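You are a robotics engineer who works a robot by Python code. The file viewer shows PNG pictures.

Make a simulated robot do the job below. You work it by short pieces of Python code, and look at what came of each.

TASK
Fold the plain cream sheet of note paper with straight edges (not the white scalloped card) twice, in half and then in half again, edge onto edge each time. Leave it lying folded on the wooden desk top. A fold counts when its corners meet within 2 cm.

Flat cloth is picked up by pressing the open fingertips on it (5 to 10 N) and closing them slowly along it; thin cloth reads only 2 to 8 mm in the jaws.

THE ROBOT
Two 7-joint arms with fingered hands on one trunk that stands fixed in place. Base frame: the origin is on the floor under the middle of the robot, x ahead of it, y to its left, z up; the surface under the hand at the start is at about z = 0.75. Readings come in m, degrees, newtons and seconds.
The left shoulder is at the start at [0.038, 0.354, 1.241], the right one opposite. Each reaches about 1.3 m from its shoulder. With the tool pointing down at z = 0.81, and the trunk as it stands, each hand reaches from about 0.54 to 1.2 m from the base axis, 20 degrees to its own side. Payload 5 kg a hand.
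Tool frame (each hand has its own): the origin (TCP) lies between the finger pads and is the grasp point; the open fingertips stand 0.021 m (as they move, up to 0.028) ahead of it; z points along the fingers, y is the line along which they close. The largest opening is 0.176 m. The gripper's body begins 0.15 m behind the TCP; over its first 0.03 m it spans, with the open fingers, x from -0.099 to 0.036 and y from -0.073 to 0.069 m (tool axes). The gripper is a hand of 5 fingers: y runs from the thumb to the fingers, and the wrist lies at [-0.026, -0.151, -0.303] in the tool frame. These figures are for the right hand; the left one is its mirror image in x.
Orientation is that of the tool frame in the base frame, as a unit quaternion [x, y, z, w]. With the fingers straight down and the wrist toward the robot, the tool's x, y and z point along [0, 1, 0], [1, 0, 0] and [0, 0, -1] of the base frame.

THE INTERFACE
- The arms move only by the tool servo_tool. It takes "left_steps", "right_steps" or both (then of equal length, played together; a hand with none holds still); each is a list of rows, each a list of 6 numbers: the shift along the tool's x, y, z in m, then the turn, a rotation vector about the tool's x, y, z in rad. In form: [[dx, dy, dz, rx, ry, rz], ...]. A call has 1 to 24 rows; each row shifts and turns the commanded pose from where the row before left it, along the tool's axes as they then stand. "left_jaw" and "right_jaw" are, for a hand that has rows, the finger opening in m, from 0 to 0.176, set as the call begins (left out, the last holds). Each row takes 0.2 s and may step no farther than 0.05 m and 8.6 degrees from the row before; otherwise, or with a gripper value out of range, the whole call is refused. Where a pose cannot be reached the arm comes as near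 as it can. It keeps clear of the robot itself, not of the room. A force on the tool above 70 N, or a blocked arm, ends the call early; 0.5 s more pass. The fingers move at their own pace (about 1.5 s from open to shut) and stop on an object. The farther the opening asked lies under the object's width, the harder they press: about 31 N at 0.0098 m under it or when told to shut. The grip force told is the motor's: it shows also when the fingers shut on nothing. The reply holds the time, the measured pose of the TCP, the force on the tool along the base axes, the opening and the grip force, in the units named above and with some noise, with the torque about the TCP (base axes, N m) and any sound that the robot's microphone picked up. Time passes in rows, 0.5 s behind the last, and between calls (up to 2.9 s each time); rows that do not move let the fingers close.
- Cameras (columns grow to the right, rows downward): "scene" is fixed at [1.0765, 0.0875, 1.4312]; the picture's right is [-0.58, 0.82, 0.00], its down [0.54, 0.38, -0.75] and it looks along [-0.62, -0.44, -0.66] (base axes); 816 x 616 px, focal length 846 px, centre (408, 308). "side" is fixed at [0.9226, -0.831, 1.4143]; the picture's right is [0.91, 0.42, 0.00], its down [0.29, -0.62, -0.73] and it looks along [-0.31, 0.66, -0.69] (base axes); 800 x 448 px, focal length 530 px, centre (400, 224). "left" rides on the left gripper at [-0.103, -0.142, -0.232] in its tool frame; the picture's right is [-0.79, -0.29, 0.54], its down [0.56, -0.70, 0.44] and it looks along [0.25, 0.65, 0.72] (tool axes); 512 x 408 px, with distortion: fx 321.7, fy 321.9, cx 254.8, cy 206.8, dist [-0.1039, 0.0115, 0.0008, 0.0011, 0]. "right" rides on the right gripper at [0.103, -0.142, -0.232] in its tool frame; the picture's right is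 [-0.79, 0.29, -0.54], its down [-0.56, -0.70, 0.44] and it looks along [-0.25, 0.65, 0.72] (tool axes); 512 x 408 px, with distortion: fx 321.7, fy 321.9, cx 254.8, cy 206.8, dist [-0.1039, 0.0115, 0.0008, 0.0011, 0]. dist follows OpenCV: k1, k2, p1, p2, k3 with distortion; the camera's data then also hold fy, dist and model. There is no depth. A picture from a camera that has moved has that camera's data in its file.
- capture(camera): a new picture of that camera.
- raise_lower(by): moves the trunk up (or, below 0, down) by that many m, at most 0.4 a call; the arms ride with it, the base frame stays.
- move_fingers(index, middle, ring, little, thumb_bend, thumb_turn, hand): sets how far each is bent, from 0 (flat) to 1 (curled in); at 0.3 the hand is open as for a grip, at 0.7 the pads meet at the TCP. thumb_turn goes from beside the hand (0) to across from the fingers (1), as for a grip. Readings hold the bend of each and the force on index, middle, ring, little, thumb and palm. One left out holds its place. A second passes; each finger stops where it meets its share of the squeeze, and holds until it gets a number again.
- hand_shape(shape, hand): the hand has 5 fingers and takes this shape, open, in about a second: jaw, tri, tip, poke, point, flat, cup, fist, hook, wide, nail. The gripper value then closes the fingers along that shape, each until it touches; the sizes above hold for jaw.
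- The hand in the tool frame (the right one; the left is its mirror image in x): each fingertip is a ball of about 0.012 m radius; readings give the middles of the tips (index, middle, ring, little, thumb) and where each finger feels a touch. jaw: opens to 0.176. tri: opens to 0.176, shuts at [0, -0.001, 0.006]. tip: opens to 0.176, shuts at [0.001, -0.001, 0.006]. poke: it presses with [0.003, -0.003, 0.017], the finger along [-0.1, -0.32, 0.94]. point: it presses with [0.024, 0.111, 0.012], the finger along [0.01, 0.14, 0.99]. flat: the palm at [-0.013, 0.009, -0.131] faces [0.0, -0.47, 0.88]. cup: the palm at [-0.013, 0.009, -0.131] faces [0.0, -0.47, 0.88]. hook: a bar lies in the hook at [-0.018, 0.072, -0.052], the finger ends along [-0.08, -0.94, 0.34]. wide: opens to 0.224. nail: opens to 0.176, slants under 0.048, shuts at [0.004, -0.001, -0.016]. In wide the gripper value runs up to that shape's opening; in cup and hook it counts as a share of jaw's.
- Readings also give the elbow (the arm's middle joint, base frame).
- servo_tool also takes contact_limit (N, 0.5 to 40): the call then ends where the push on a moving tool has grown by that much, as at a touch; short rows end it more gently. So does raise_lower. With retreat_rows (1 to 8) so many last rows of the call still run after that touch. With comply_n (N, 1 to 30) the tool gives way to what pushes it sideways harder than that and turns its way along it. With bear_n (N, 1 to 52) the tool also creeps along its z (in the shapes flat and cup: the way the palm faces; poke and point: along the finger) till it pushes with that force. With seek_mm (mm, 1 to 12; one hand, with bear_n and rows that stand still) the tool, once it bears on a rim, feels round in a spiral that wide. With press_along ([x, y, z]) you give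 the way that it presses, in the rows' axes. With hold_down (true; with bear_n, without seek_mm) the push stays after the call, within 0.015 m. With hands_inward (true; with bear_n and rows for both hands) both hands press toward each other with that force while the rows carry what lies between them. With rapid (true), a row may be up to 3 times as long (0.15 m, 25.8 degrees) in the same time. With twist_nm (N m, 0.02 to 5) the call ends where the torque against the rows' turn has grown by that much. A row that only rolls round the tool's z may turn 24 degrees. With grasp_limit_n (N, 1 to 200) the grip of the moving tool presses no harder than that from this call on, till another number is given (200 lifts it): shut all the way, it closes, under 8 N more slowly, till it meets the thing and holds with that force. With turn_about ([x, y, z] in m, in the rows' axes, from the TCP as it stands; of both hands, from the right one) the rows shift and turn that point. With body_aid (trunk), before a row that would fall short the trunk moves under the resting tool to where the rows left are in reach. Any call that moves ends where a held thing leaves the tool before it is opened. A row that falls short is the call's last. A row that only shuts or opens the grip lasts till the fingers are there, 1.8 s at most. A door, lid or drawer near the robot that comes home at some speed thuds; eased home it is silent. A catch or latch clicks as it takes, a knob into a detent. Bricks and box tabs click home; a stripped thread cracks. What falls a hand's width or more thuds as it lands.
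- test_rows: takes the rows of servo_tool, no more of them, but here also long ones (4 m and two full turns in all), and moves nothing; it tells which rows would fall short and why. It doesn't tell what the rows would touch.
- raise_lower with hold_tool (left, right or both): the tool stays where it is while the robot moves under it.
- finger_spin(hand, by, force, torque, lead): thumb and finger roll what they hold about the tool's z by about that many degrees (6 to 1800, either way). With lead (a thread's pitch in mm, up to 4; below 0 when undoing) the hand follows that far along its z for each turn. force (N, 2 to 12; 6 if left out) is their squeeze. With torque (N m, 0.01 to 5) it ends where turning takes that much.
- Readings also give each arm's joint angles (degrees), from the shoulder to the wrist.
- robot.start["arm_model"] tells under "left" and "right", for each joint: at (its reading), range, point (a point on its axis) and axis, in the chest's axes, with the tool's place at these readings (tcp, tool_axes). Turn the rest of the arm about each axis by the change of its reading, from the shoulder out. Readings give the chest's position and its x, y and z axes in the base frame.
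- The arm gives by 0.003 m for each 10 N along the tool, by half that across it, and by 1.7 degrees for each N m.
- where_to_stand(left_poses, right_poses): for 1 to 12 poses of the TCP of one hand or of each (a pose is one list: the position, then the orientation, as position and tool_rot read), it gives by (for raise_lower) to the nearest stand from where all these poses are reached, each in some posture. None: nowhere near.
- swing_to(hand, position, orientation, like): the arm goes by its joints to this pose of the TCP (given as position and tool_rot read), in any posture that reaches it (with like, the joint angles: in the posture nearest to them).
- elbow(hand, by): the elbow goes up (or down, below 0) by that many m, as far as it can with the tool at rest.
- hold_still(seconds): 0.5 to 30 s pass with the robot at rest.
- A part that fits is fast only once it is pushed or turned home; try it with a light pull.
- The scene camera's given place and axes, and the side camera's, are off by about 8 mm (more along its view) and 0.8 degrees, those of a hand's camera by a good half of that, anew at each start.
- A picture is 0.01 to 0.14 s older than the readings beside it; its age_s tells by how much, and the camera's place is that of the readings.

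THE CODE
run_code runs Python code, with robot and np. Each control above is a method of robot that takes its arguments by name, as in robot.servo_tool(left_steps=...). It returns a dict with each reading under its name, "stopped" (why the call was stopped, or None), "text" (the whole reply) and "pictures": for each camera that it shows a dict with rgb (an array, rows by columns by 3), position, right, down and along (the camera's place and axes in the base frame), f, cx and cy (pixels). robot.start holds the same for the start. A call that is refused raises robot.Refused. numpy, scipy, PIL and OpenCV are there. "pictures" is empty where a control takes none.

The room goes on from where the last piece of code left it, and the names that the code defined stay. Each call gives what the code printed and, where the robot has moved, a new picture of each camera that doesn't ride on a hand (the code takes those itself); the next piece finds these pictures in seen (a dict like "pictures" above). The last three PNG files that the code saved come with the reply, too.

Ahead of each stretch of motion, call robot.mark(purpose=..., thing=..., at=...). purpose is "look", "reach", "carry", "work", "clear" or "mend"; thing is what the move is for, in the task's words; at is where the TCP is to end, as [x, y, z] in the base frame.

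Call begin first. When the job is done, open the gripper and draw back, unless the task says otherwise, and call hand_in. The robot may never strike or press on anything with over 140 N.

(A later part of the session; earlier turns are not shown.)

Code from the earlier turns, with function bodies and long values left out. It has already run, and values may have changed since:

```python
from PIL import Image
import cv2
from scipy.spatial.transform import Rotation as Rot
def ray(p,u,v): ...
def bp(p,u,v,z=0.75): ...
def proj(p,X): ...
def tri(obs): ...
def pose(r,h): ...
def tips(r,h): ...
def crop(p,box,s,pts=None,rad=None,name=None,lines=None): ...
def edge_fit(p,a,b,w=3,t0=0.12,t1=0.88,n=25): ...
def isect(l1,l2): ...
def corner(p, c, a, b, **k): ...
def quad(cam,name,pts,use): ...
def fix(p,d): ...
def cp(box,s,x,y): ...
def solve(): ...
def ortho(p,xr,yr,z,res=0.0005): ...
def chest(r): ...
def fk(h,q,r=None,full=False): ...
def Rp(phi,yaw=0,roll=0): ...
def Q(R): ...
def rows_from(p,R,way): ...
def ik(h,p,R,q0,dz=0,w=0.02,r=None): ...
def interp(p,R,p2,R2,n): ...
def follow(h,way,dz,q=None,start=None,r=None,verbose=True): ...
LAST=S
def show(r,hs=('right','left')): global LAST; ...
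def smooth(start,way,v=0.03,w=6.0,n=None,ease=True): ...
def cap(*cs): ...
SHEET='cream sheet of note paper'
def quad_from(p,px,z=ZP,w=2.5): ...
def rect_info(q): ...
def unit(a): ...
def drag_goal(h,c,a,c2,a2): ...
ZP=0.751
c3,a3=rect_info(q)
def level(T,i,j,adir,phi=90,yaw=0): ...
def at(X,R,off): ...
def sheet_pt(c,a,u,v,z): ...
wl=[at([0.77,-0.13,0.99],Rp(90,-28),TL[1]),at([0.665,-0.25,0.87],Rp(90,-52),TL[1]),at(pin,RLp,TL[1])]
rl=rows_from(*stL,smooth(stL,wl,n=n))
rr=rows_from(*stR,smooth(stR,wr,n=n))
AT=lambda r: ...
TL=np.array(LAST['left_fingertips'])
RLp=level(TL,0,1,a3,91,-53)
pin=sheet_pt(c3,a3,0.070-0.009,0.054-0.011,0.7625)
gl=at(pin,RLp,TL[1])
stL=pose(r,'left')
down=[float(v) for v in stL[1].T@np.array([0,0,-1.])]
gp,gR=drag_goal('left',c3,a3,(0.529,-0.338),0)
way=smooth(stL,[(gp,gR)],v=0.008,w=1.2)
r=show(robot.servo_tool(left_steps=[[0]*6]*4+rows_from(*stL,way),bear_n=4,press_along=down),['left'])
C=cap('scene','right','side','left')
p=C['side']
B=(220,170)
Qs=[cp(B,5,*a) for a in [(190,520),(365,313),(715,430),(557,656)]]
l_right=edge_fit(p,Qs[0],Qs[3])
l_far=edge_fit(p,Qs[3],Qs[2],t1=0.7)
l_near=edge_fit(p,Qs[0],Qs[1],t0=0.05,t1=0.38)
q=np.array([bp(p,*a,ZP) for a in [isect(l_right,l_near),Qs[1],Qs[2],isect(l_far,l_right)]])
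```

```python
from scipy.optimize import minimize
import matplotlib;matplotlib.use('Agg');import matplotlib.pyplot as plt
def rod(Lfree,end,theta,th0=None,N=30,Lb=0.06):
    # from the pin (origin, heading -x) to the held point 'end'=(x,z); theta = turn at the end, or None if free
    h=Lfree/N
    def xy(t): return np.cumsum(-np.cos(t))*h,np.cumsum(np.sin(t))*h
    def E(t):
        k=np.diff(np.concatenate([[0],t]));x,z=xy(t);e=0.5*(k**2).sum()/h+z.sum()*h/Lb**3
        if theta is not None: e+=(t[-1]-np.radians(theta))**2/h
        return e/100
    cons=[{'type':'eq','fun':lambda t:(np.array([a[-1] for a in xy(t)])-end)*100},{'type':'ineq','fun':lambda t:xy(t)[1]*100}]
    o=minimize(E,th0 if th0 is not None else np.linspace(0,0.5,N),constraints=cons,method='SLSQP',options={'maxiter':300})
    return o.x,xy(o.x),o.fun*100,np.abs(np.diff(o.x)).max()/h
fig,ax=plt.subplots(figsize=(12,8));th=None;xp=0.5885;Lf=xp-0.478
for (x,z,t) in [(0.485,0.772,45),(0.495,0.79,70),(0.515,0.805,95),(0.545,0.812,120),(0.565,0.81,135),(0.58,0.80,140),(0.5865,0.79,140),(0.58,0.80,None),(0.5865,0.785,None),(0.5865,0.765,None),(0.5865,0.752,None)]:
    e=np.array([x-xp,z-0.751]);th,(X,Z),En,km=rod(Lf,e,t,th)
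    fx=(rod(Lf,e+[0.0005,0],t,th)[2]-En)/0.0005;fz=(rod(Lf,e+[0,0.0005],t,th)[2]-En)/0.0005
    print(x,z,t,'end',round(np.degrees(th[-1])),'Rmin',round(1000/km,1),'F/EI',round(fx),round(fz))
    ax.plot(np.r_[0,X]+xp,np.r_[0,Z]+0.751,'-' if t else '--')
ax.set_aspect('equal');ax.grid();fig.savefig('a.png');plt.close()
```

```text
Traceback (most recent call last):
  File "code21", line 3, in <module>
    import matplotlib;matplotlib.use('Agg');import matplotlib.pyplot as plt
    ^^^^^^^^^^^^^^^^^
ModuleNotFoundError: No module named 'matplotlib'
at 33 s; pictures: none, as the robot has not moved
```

```python
def rod(Lfree,end,theta,th0=None,N=30,Lb=0.06):
    h=Lfree/N
    def xy(t): return np.cumsum(-np.cos(t))*h,np.cumsum(np.sin(t))*h
    def E(t):
        k=np.diff(np.concatenate([[0],t]));x,z=xy(t);e=0.5*(k**2).sum()/h+z.sum()*h/Lb**3
        if theta is not None: e+=(t[-1]-np.radians(theta))**2/h
        return e/100
    cons=[{'type':'eq','fun':lambda t:(np.array([a[-1] for a in xy(t)])-end)*100},{'type':'ineq','fun':lambda t:xy(t)[1]*100}]
    o=minimize(E,th0 if th0 is not None else np.linspace(0,0.5,N),constraints=cons,method='SLSQP',options={'maxiter':300,'ftol':1e-9})
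    return o.x,xy(o.x),o.fun*100,np.abs(np.diff(o.x)).max()/h
def study(xp,xg,lst,name='a.png'):
    im=np.full((700,1200,3),255,np.uint8);T=lambda x,z:(int((x-0.45)*7000),int(680-(z-0.751)*7000))
    for x in np.arange(0.46,0.62,0.02): cv2.line(im,T(x,0.751),T(x,0.85),(220,220,220));cv2.putText(im,f'{x:.2f}',T(x,0.749),0,0.5,(0,0,0))
    for z in np.arange(0.751,0.85,0.02): cv2.line(im,T(0.45,z),T(0.62,z),(220,220,220))
    th=None;Lf=xp-xg
    for (x,z,t) in lst:
        e=np.array([x-xp,z-0.751]);th,(X,Z),En,km=rod(Lf,e,t,th)
        fx=(rod(Lf,e+[0.0005,0],t,th)[2]-En)/0.0005;fz=(rod(Lf,e+[0,0.0005],t,th)[2]-En)/0.0005
        print(x,z,t,'end',round(np.degrees(th[-1])),'Rmin',round(1000/km,1),'F/EI',round(fx),round(fz))
        cv2.polylines(im,[np.array([T(a,b) for a,b in zip(np.r_[0,X]+xp,np.r_[0,Z]+0.751)])],False,(0,0,200) if t else (200,0,0),2)
    Image.fromarray(im).save(name)
study(0.5885,0.478,[(0.485,0.772,45),(0.495,0.79,70),(0.515,0.805,95),(0.545,0.812,120),(0.565,0.81,135),(0.58,0.80,140),(0.5865,0.79,140),(0.58,0.80,None),(0.5865,0.785,None),(0.5865,0.765,None),(0.5865,0.752,None)])
```

```text
0.485 0.772 45 end 46 Rmin 36.1 F/EI 4851 -1519
0.495 0.79 70 end 69 Rmin 50.9 F/EI 617 -205
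0.515 0.805 95 end 95 Rmin 35.6 F/EI 780 -549
0.545 0.812 120 end 121 Rmin 24.5 F/EI 802 -1076
0.565 0.81 135 end 137 Rmin 20.7 F/EI 634 -1328
0.58 0.8 140 end 144 Rmin 16.1 F/EI 474 -1993
0.5865 0.79 140 end 146 Rmin 13.4 F/EI 203 -2614
0.58 0.8 None end 174 Rmin 19.8 F/EI 170 -1081
0.5865 0.785 None end 198 Rmin 16.8 F/EI -131 -1288
0.5865 0.765 None end 231 Rmin 13.8 F/EI -662 -1475
0.5865 0.752 None end 254 Rmin 12.7 F/EI -1029 -1363
at 33 s; pictures: a.png
```

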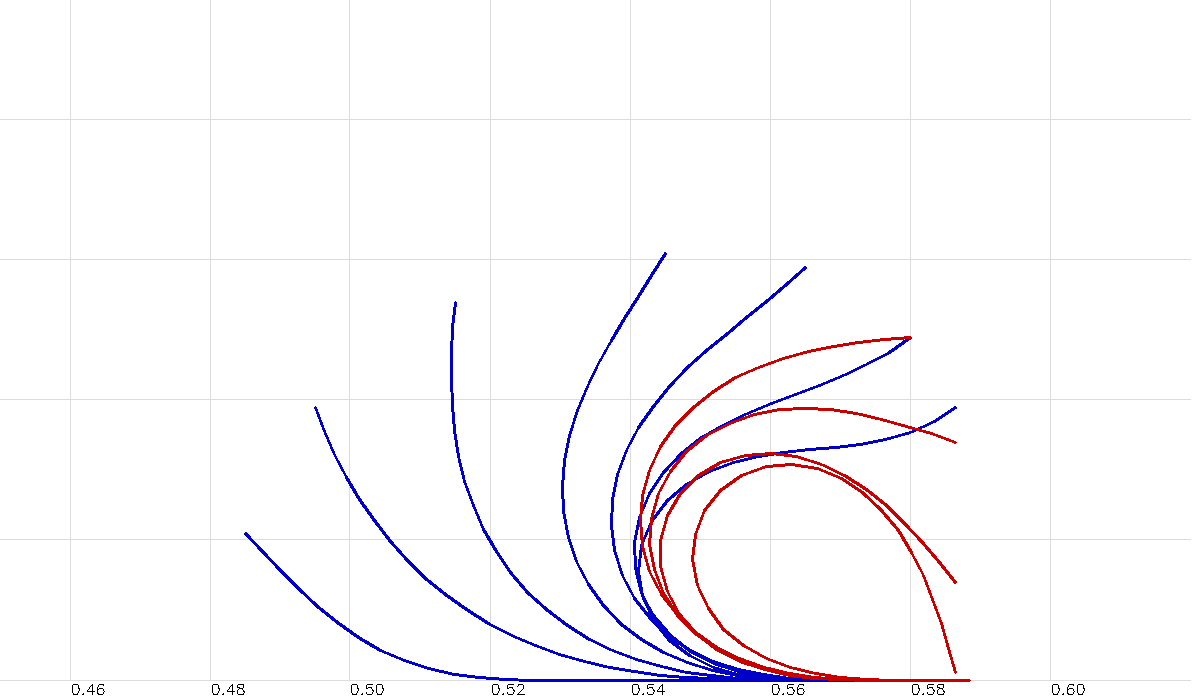

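```python
GP=np.array([0.001,-0.001,0.006])
st=pose(LAST,'right');g=at([0.478,-0.3382,0.7565],Rp(22),GP)
robot.mark(purpose='reach',thing=SHEET,at=[float(v) for v in g[0]])
r=show(robot.servo_tool(right_steps=rows_from(*st,smooth(st,[g],n=3)),right_jaw=0.025),['right'])
r=show(robot.servo_tool(right_steps=[[0]*6]*3,right_jaw=0.0,grasp_limit_n=12));print(r['right_fingertips'],r.get('right_touch'))
C=cap('scene','right','side','left')
crop(C['side'],(220,170,440,340),5,AT(r),None,'a.png');crop(C['left'],(200,0,420,180),5,AT(r),None,'b.png');crop(C['right'],(120,150,340,350),5,AT(r),None,'c.png');
```

```text
t 33.9 stopped None
right [ 0.4723 -0.3403  0.7592] z [ 0.928 -0.011 -0.372] y [ 0.372 -0.001  0.928] F [0.6, -0.2, 0.3] w 0.0272 g 0.1 ff [0.0, 0.0, 0.0, 0.1, 0.1, 0.0]
   tips [[0.4837, -0.3392, 0.7735], [0.3906, -0.3548, 0.7844], [0.3744, -0.3811, 0.7863], [0.3644, -0.4032, 0.7873], [0.4671, -0.3397, 0.7401]] bend [0.7, 0.94, 0.96, 0.97, 0.64, 1.0] q [-13.6, 39.9, -57.0, 92.8, -112.2, -77.5, 135.9]
["right joints allow a turn about the tool's z of: [70.0, -90.0]"]
t 35.9 stopped None
right [ 0.4723 -0.3404  0.7592] z [ 0.928 -0.011 -0.372] y [ 0.372 -0.001  0.928] F [-0.1, -0.3, 0.0] w 0.0003 g 11.7 ff [0.0, 0.1, 0.0, 0.0, 0.0, 0.0]
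   tips [[0.4831, -0.3376, 0.7647], [0.3886, -0.3552, 0.7852], [0.373, -0.3817, 0.7861], [0.3618, -0.4021, 0.7884], [0.4723, -0.3401, 0.7436]] bend [0.68, 0.95, 0.97, 0.98, 0.7, 1.0] q [-13.6, 39.9, -57.1, 92.7, -112.2, -77.5, 135.9]
left [ 0.4781 -0.147   0.7223] z [ 0.049 -0.005 -0.999] y [ 0.516 -0.856  0.03 ] F [0.1, 0.1, 3.6] w 0.168 g 0.0 ff [0.1, 0.0, 0.1, 0.0, 0.0, 0.0]
   tips [[0.5457, -0.3005, 0.769], [0.5886, -0.2965, 0.7628], [0.6126, -0.2639, 0.7719], [0.6245, -0.2085, 0.7898], [0.4648, -0.2684, 0.8045]] bend [0.0, 0.0, 0.0, 0.01, 0.7, 0.0] q [57.7, 13.5, -107.4, 102.0, 17.7, -50.2, 55.3]
["right joints allow a turn about the tool's z of: [70.0, -90.0]"]
[[0.0029, 0.0091, 0.0079], [-0.0158, -0.007, -0.0872], [-0.0424, -0.012, -0.1017], [-0.063, -0.014, -0.1127], [0.0003, -0.0145, 0.0058]] None
at 36 s; pictures: scene, side, a.png, b.png, c.png
```

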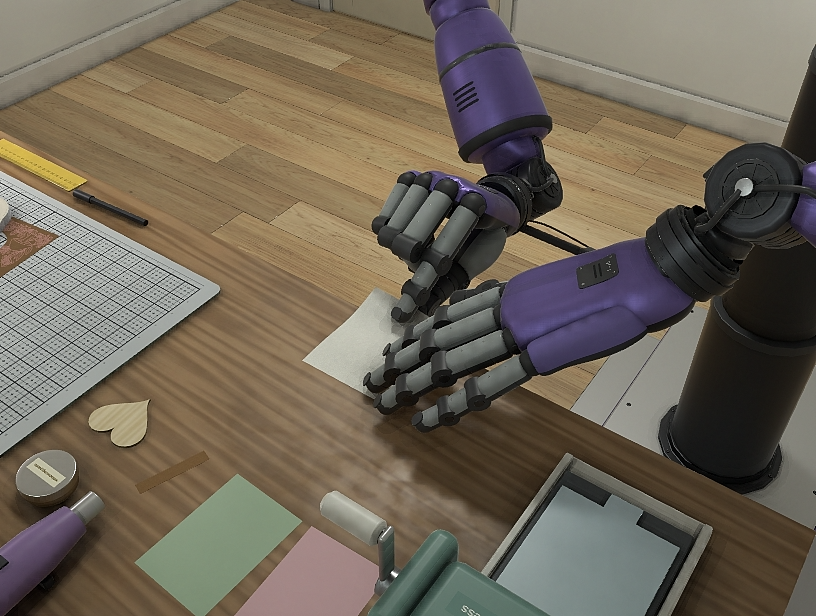

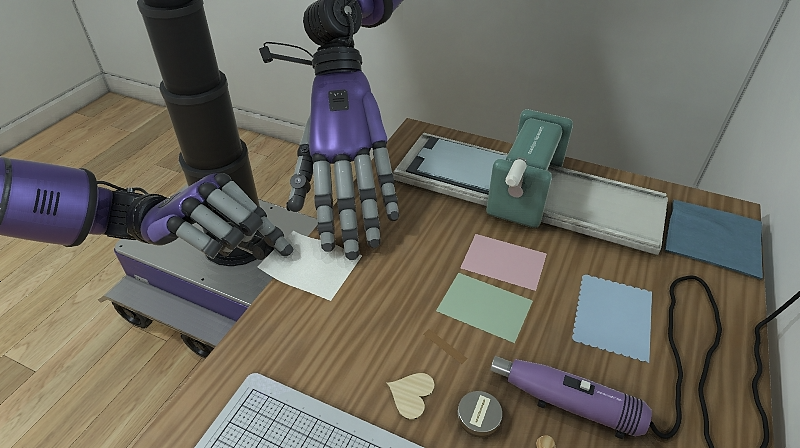

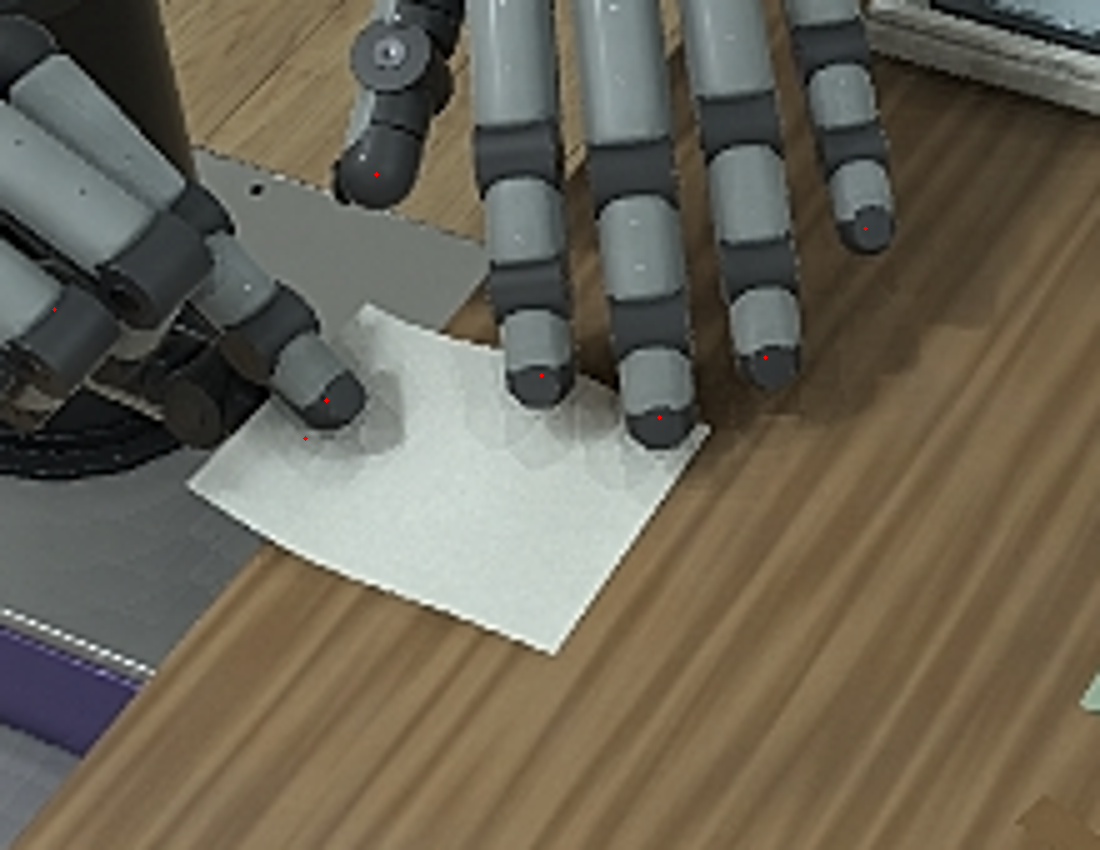

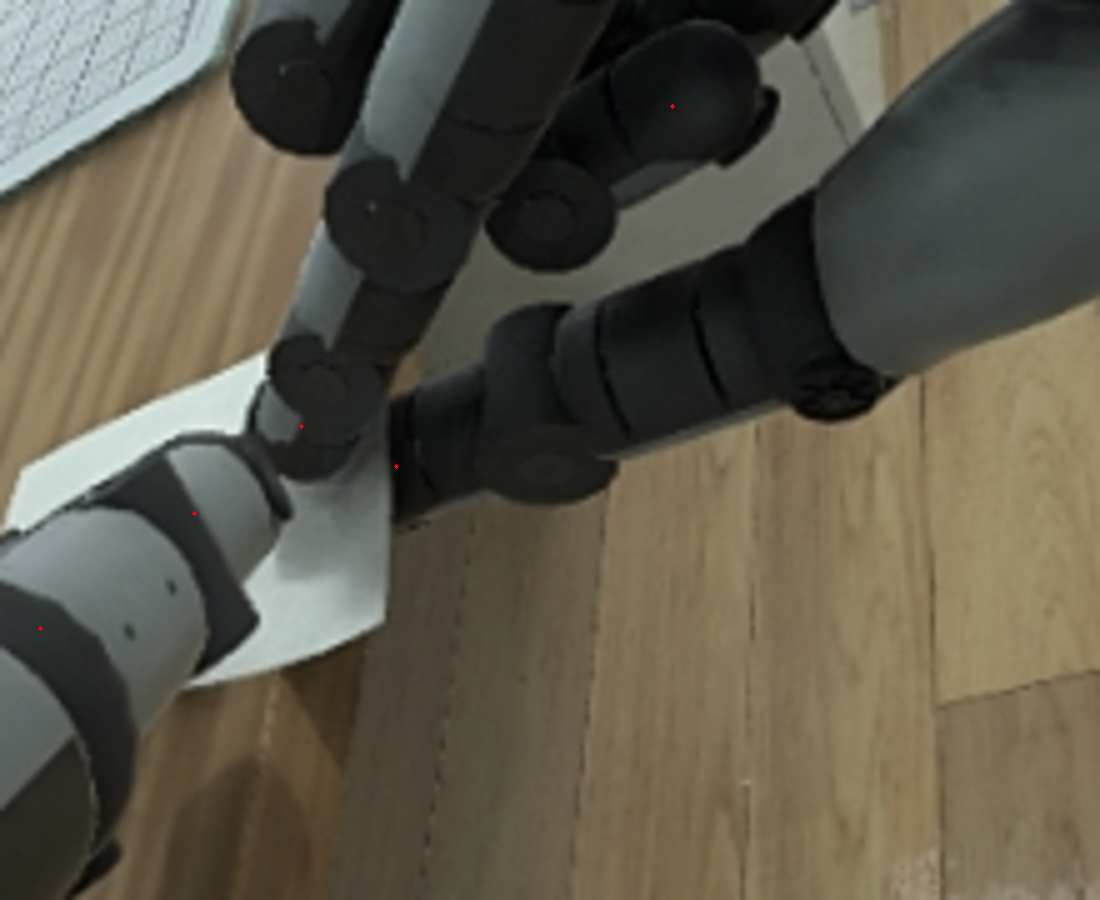

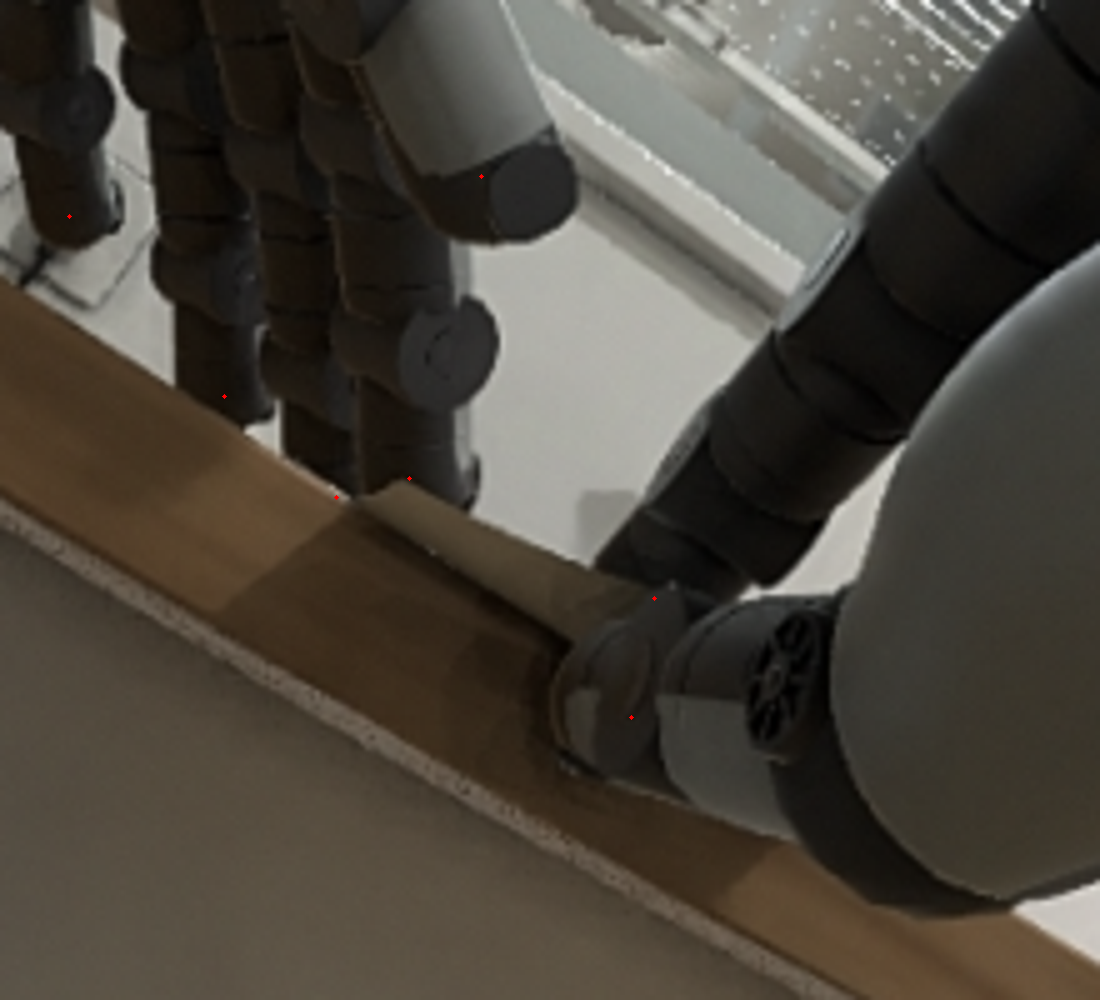

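```python
TR=np.array(LAST['right_fingertips']);TL=np.array(LAST['left_fingertips'])
nrm=(TR[0]-TR[4])/np.linalg.norm(TR[0]-TR[4]);GP=TR[4]+nrm*0.0125
ax=np.cross(nrm,[0,1,0]);Rc=Rot.from_rotvec(ax/np.linalg.norm(ax)*np.arccos(nrm[1])).as_matrix()
stR=pose(LAST,'right');stL=pose(LAST,'left');g0=stR[0]+stR[1]@GP;print(g0)
YC=-0.3385
def pw(x,z,th,y=None,yaw=0): return at([x,YC if y is None else y,z],Rp(th,yaw)@Rc,GP)
wr=[pw(0.480,0.762,37),pw(0.485,0.773,50),pw(0.494,0.789,72),pw(0.509,0.803,97)]
mt=stL[0]+stL[1]@TL[1]
n=16
def pivot(st,off,deg,n,dz=0,frac=1.0):
    X=st[0]+st[1]@off;out=[]
    for t in np.arange(1,n+1)/n:
        t=min(1,t/frac);s=t*t*(3-2*t)
        out.append(at(X+[0,0,dz*min(1,3*t)],Rot.from_euler('z',deg*s,degrees=True).as_matrix()@st[1],off))
    return out
rl=rows_from(*stL,pivot(stL,TL[1],-35,n,dz=-0.0008,frac=0.85));rr=rows_from(*stR,smooth(stR,wr,n=n))
t=robot.test_rows(left_steps=rl,right_steps=rr);print(t['text'])
robot.mark(purpose='work',thing=SHEET,at=[float(v) for v in wr[-1][0]])
if 'every row is in reach' in t['text']:
    r=show(robot.servo_tool(left_steps=rl,right_steps=rr));print(r['right_fingertips'])
    C=cap('scene','right','side','left')
    crop(C['side'],(220,150,440,340),5,AT(r),None,'a.png');crop(C['scene'],(250,240,470,440),5,AT(r),None,'b.png');crop(C['right'],(60,100,340,380),4,AT(r),None,'c.png');
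```

```text
[ 0.4779 -0.3388  0.7547]
every row is in reach
left fingertips at the last pose, as now bent (base frame): [[0.55, -0.275, 0.763], [0.588, -0.295, 0.755], [0.626, -0.283, 0.764], [0.668, -0.245, 0.783], [0.503, -0.202, 0.8]]
right fingertips at the last pose, as now bent (base frame): [[0.519, -0.337, 0.801], [0.505, -0.353, 0.902], [0.497, -0.38, 0.915], [0.495, -0.4, 0.925], [0.497, -0.338, 0.804]]
t 41.3 stopped None
right [ 0.5106 -0.3382  0.8094] z [-0.04  -0.004 -0.999] y [ 0.994 -0.105 -0.039] F [0.0, 0.8, 0.1] w 0.0003 g 12.0 ff [0.0, 0.1, 0.0, 0.0, 0.1, 0.0]
   tips [[0.5197, -0.3361, 0.802], [0.5085, -0.3518, 0.9124], [0.5029, -0.3802, 0.9243], [0.4989, -0.4012, 0.9341], [0.4989, -0.337, 0.8035]] bend [0.67, 1.0, 1.0, 1.0, 0.7, 1.0] q [7.8, 51.3, -44.6, 131.8, 7.5, -79.3, 66.0]
left [ 0.5825 -0.1096  0.7214] z [ 0.029 -0.041 -0.999] y [-0.073 -0.997  0.039] F [-0.6, 0.6, 4.5] w 0.168 g 0.0 ff [0.1, 0.0, 0.0, 0.0, 0.0, 0.0]
   tips [[0.5495, -0.2736, 0.7698], [0.5859, -0.2954, 0.7633], [0.6253, -0.2822, 0.7721], [0.6661, -0.2436, 0.7875], [0.5023, -0.2003, 0.805]] bend [0.0, 0.0, 0.0, 0.01, 0.7, 0.0] q [51.5, 16.1, -85.5, 82.6, 73.6, -43.8, -36.7]
["left joints allow a turn about the tool's z of: [100.0, -150.0]", "right joints allow a turn about the tool's z of: [80.0, -260.0]"]
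[[0.0031, 0.0091, 0.007], [-0.0145, -0.0047, -0.1028], [-0.0435, -0.0078, -0.1143], [-0.0648, -0.0099, -0.1239], [0.0, -0.0115, 0.0064]]
at 41 s; pictures: scene, side, a.png, b.png, c.png
```

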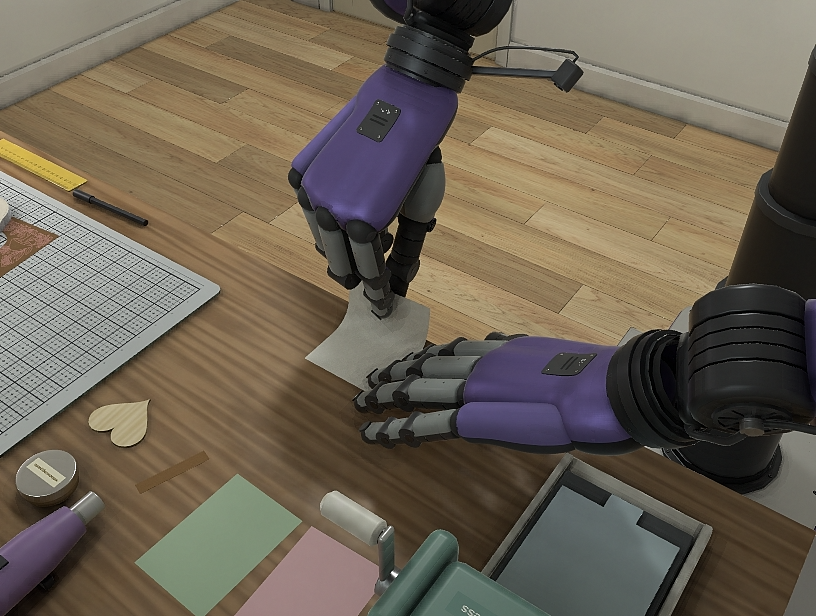

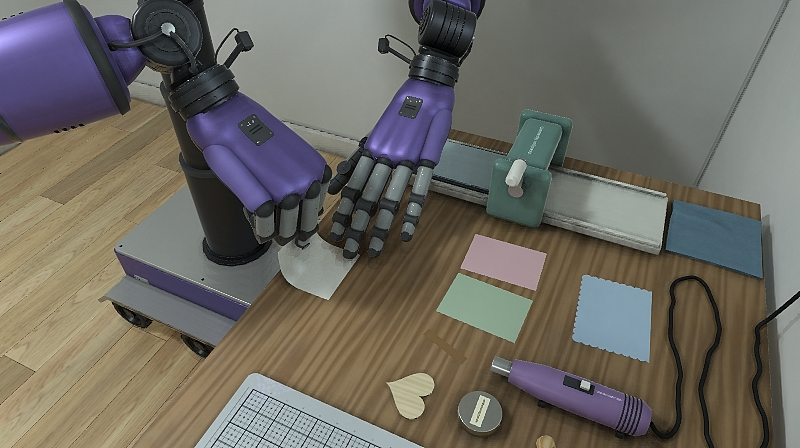

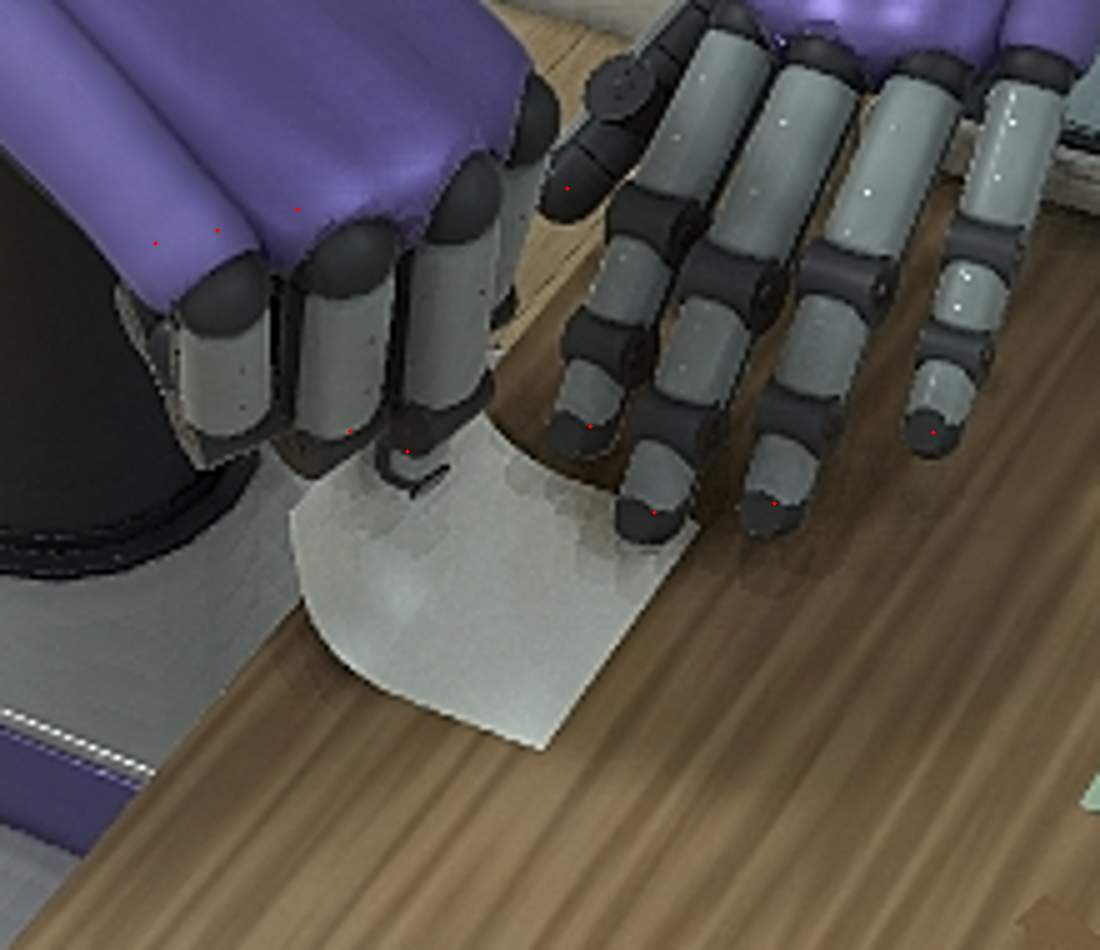

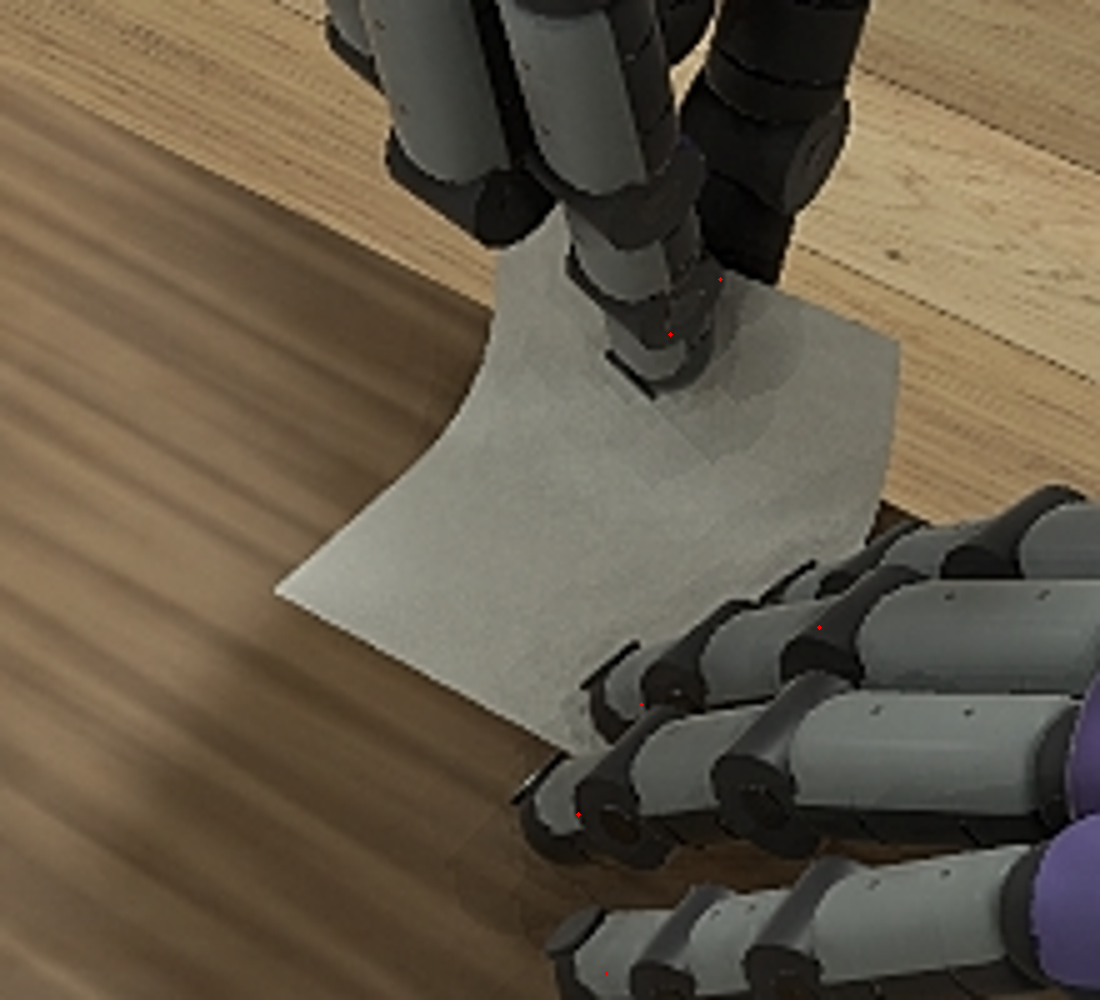

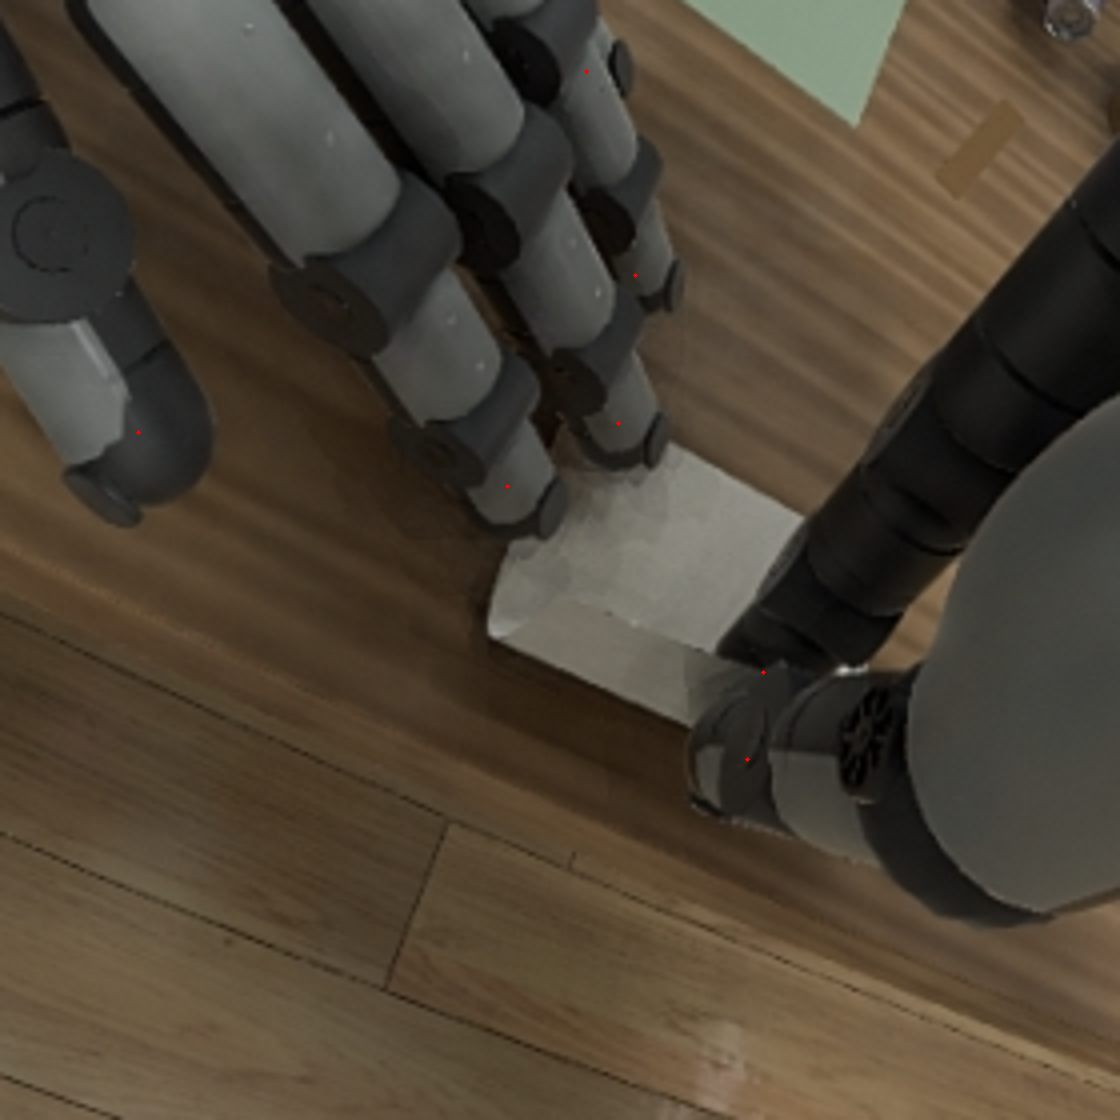

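```python
Bs,Bc,Br=(220,150),(250,240),(60,100)
print('FR',bp(C['side'],*cp(Bs,5,542,751),ZP),bp(C['scene'],*cp(Bc,5,273,592),ZP),'FL',bp(C['side'],*cp(Bs,5,700,523),ZP))
print('far edge',bp(C['scene'],*cp(Bc,5,570,755),ZP),bp(C['right'],*cp(Br,4,672,442),ZP),bp(C['right'],*cp(Br,4,803,517),ZP))
X,e=tri([(C['scene'],*cp(Bc,5,900,344)),(C['right'],*cp(Br,4,575,597))]);print('flapL',X,e)
o,d=ray(C['side'],*cp(Bs,5,291,513));ts=np.arange(0.7,1.0,0.0002);P=o+ts[:,None]*d;dd=np.linalg.norm(P-X,axis=1);i=np.where(np.diff(np.sign(dd-0.108)))[0];print(P[i])
print('edge mid',tri([(C['scene'],*cp(Bc,5,730,275)),(C['right'],*cp(Br,4,750,665))]))
```

```text
FR [ 0.5971 -0.3918  0.751 ] [ 0.5976 -0.3918  0.751 ] FL [ 0.5964 -0.2833  0.751 ]
far edge [ 0.598  -0.3062  0.751 ] [ 0.598  -0.3149  0.751 ] [ 0.5979 -0.3603  0.751 ]
flapL [ 0.5066 -0.2839  0.8178] [np.float64(0.0010674281337548096), np.float64(0.0010674281337548002)]
[[ 0.5162 -0.3914  0.8242]
 [ 0.4535 -0.3243  0.733 ]]
edge mid (array([ 0.511 , -0.3251,  0.8189]), [np.float64(0.0006132648184173184), np.float64(0.0006132648184175508)])
at 41 s; pictures: none, as the robot has not moved
```

```python
TR=np.array(LAST['right_fingertips']);GP=(TR[0]+TR[4])/2
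stR=pose(LAST,'right')
wr=[pw(0.540,0.810,112,yaw=-2),pw(0.571,0.803,124,yaw=-3)]
rr=rows_from(*stR,smooth(stR,wr,v=0.009,w=4));print(len(rr))
t=robot.test_rows(right_steps=rr);print(t['text'])
robot.mark(purpose='work',thing=SHEET,at=[float(v) for v in wr[-1][0]])
def views(Bs=(230,150,450,340),Bc=(250,250,470,450),Br=(60,100,340,380),hand='right'):
    global C
    C=cap('scene','right','side','left')
    crop(C['side'],Bs,5,None,None,'a.png');crop(C['scene'],Bc,5,None,None,'b.png');crop(C[hand],Br,4,None,None,'c.png')
if 'every row is in reach' in t['text']:
    r=show(robot.servo_tool(right_steps=rr));print(r['right_fingertips'])
    views()
```

```text
9
every row is in reach
right fingertips at the last pose, as now bent (base frame): [[0.58, -0.34, 0.797], [0.618, -0.357, 0.902], [0.616, -0.386, 0.916], [0.616, -0.406, 0.927], [0.562, -0.339, 0.81]]
t 44.2 stopped None
right [ 0.5762 -0.3407  0.8084] z [-0.478  0.023 -0.878] y [ 0.866 -0.153 -0.475] F [0.2, 0.4, 0.7] w 0.0003 g 11.8 ff [0.0, 0.0, 0.1, 0.0, 0.0, 0.0]
   tips [[0.5812, -0.3389, 0.7978], [0.6191, -0.3567, 0.9017], [0.6177, -0.3851, 0.9148], [0.6174, -0.4061, 0.9254], [0.5632, -0.3388, 0.8082]] bend [0.67, 1.0, 1.0, 1.0, 0.7, 1.0] q [27.5, 40.0, -42.4, 109.0, 38.5, -96.5, 51.8]
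left [ 0.5825 -0.11    0.7211] z [ 0.031 -0.037 -0.999] y [-0.073 -0.997  0.035] F [-0.3, -0.7, 5.5] w 0.168 g 0.1 ff [0.0, 0.1, 0.0, 0.0, 0.0, 0.0]
   tips [[0.5494, -0.2742, 0.7688], [0.5871, -0.2961, 0.763], [0.6252, -0.2828, 0.7712], [0.666, -0.2442, 0.7868], [0.5021, -0.2011, 0.8042]] bend [0.0, 0.0, 0.0, 0.01, 0.7, 0.0] q [51.6, 15.9, -85.6, 82.5, 73.4, -43.9, -36.4]
["right joints allow a turn about the tool's z of: [130.0, -200.0]"]
[[0.0031, 0.0091, 0.007], [-0.0145, -0.0047, -0.1028], [-0.0435, -0.0078, -0.1143], [-0.0648, -0.0099, -0.1239], [0.0, -0.0115, 0.0064]]
at 44 s; pictures: scene, side, a.png, b.png, c.png
```

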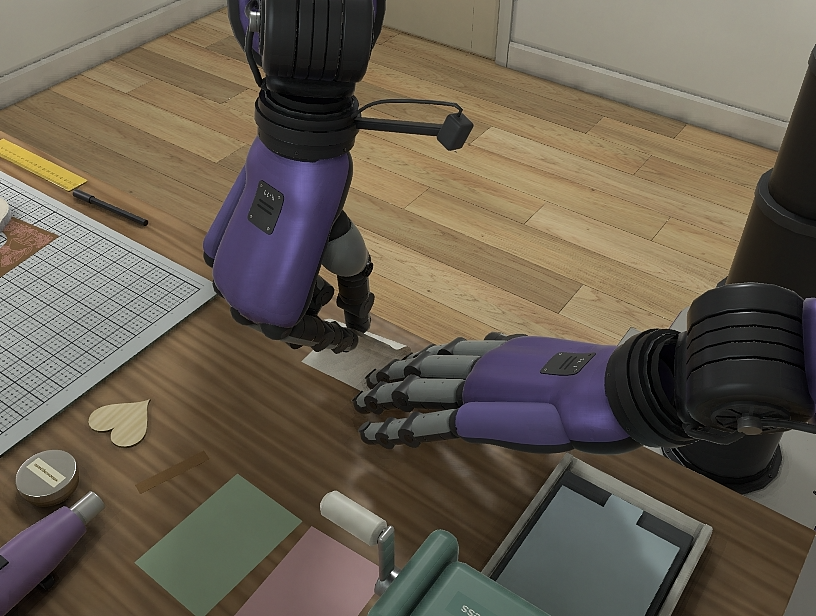

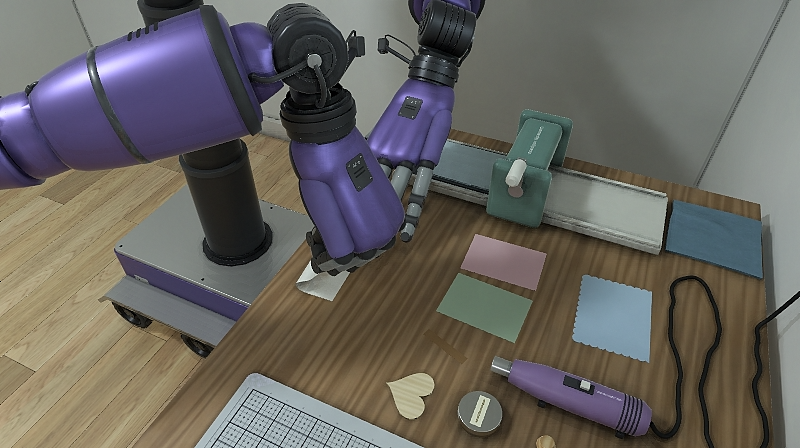

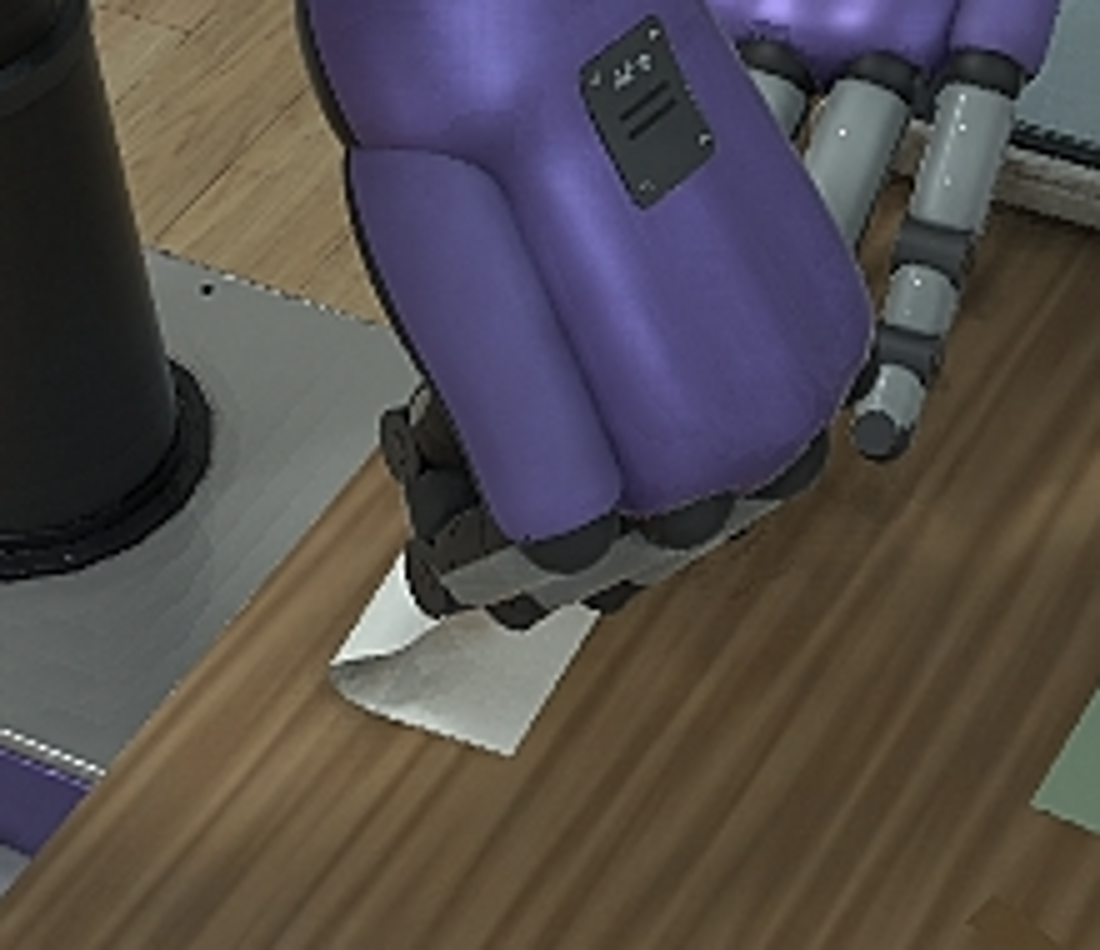

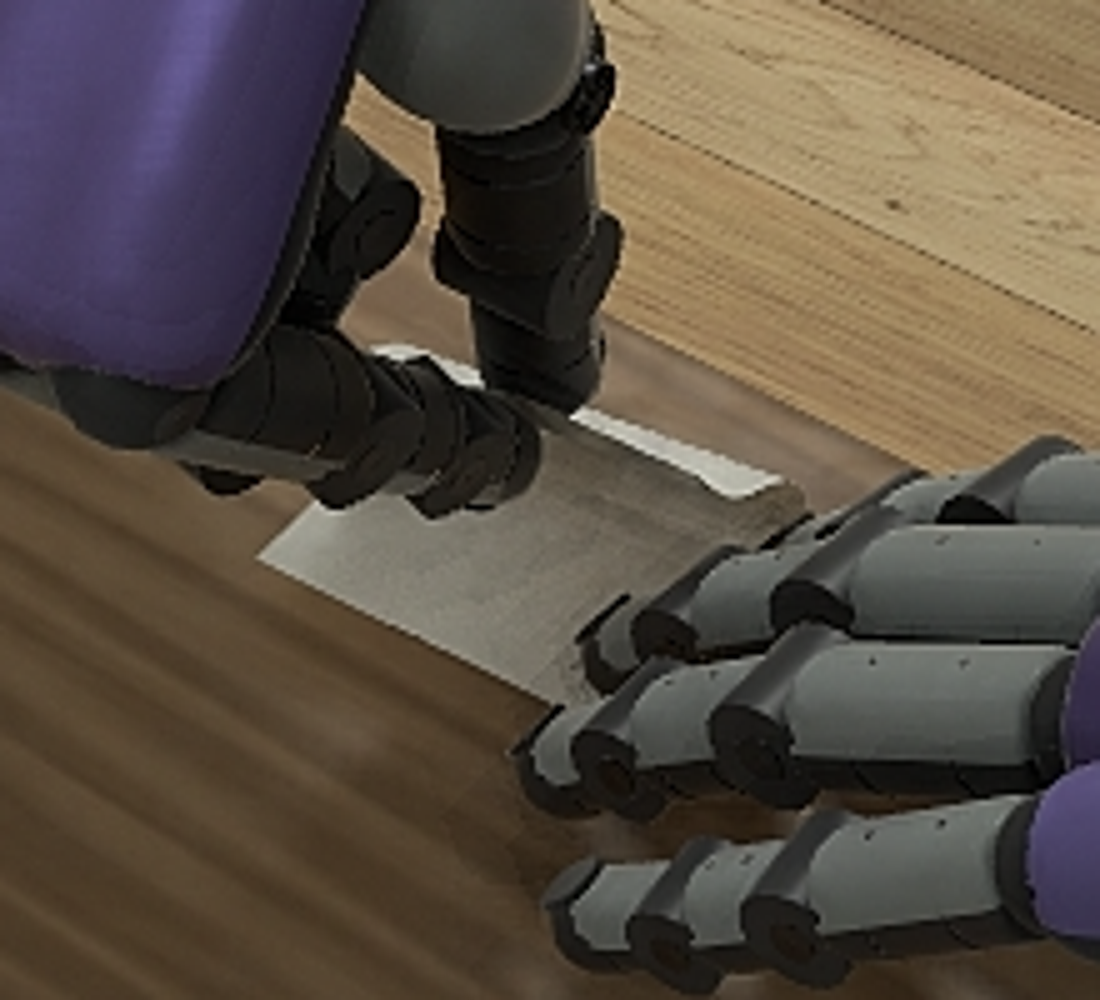

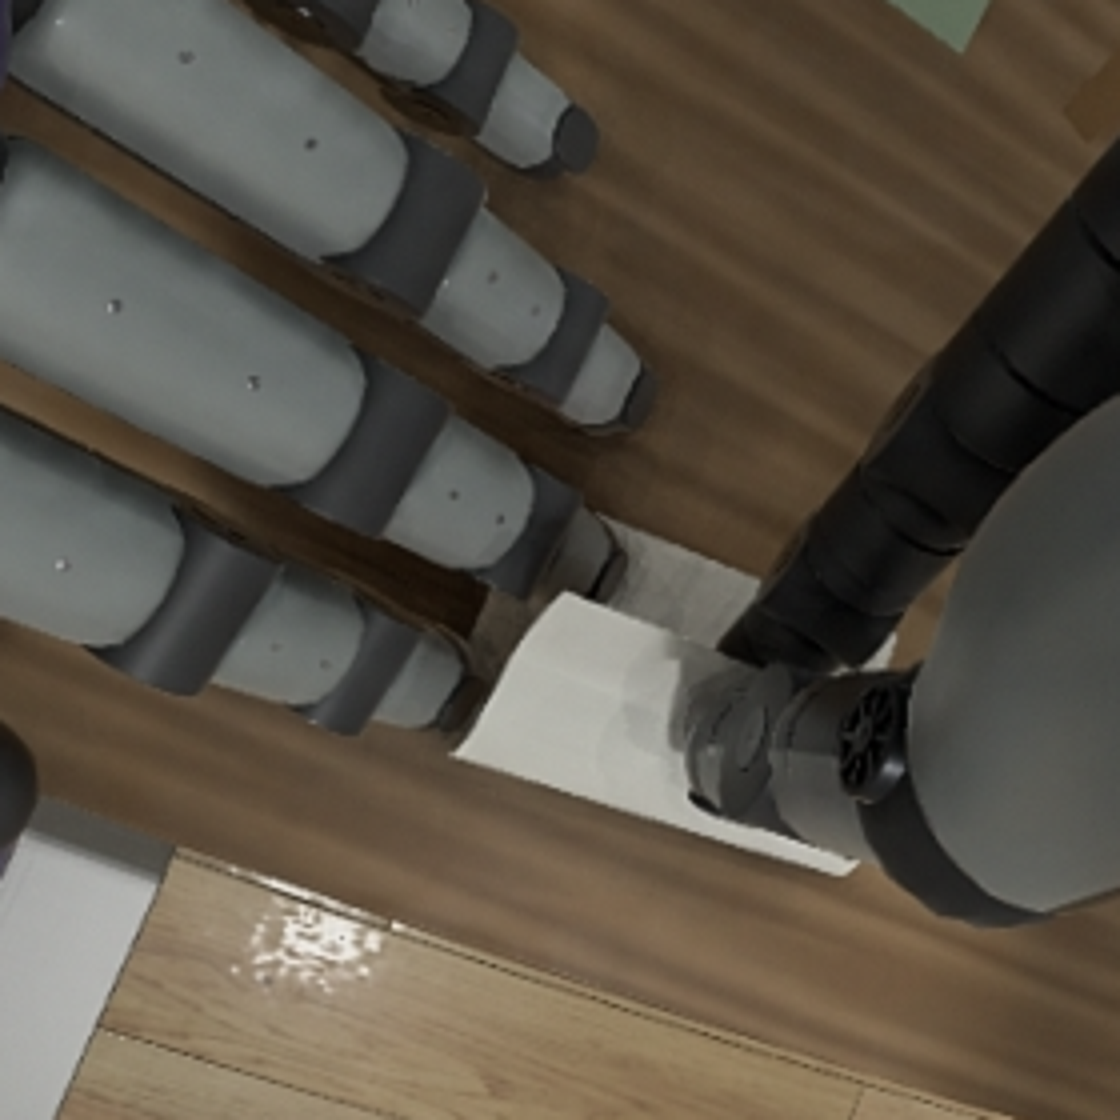

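```python
Bs,Bc,Br=(230,150),(250,250),(60,100)
print('FR',bp(C['side'],*cp(Bs,5,513,756),ZP),bp(C['scene'],*cp(Bc,5,257,558),ZP))
print('far edge',bp(C['scene'],*cp(Bc,5,548,703),ZP),bp(C['right'],*cp(Br,4,600,513),ZP),bp(C['right'],*cp(Br,4,760,578),ZP))
print('flapL',tri([(C['scene'],*cp(Bc,5,733,497)),(C['right'],*cp(Br,4,565,591))]))
def on_y(p,uv,y):
    o,d=ray(p,*uv);return o+d*(y-o[1])/d[1]
print('right side profile',np.array([on_y(C['side'],cp(Bs,5,*a),-0.392) for a in [(440,622),(400,650),(360,658),(335,664),(330,680),(345,700),(380,717),(450,738)]]))
print('left profile',np.array([on_y(C['right'],cp(Br,4,*a),-0.284) for a in [(565,591),(530,625),(505,670),(480,715),(453,755)]]),np.array([on_y(C['scene'],cp(Bc,5,*a),-0.284) for a in [(733,497),(760,490),(782,480),(800,490),(805,510)]]))
print('noseR',on_y(C['right'],cp(Br,4,845,877),-0.392))
crop(C['side'],(285,250,365,310),12,None,None,'a.png');crop(C['left'],(150,0,450,240),4,None,None,'b.png');
```

```text
FR [ 0.6042 -0.3908  0.751 ] [ 0.6036 -0.3914  0.751 ]
far edge [ 0.6004 -0.3105  0.751 ] [ 0.5997 -0.3002  0.751 ] [ 0.6021 -0.3461  0.751 ]
flapL (array([ 0.5774, -0.2813,  0.8144]), [np.float64(0.0038036891031670047), np.float64(0.003803689103167175)])
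right side profile [[ 0.5851 -0.392   0.807 ]
 [ 0.5681 -0.392   0.7858]
 [ 0.5518 -0.392   0.7741]
 [ 0.5413 -0.392   0.7661]
 [ 0.5379 -0.392   0.7566]
 [ 0.5423 -0.392   0.7488]
 [ 0.5552 -0.392   0.7467]
 [ 0.5817 -0.392   0.7497]]
left profile [[ 0.5789 -0.284   0.8181]
 [ 0.5698 -0.284   0.803 ]
 [ 0.5593 -0.284   0.7995]
 [ 0.5486 -0.284   0.7958]
 [ 0.538  -0.284   0.7882]] [[ 0.5675 -0.284   0.8033]
 [ 0.5576 -0.284   0.7975]
 [ 0.5494 -0.284   0.794 ]
 [ 0.5426 -0.284   0.7854]
 [ 0.5405 -0.284   0.7776]]
noseR [ 0.5416 -0.392   0.7701]
at 44 s; pictures: a.png, b.png
```

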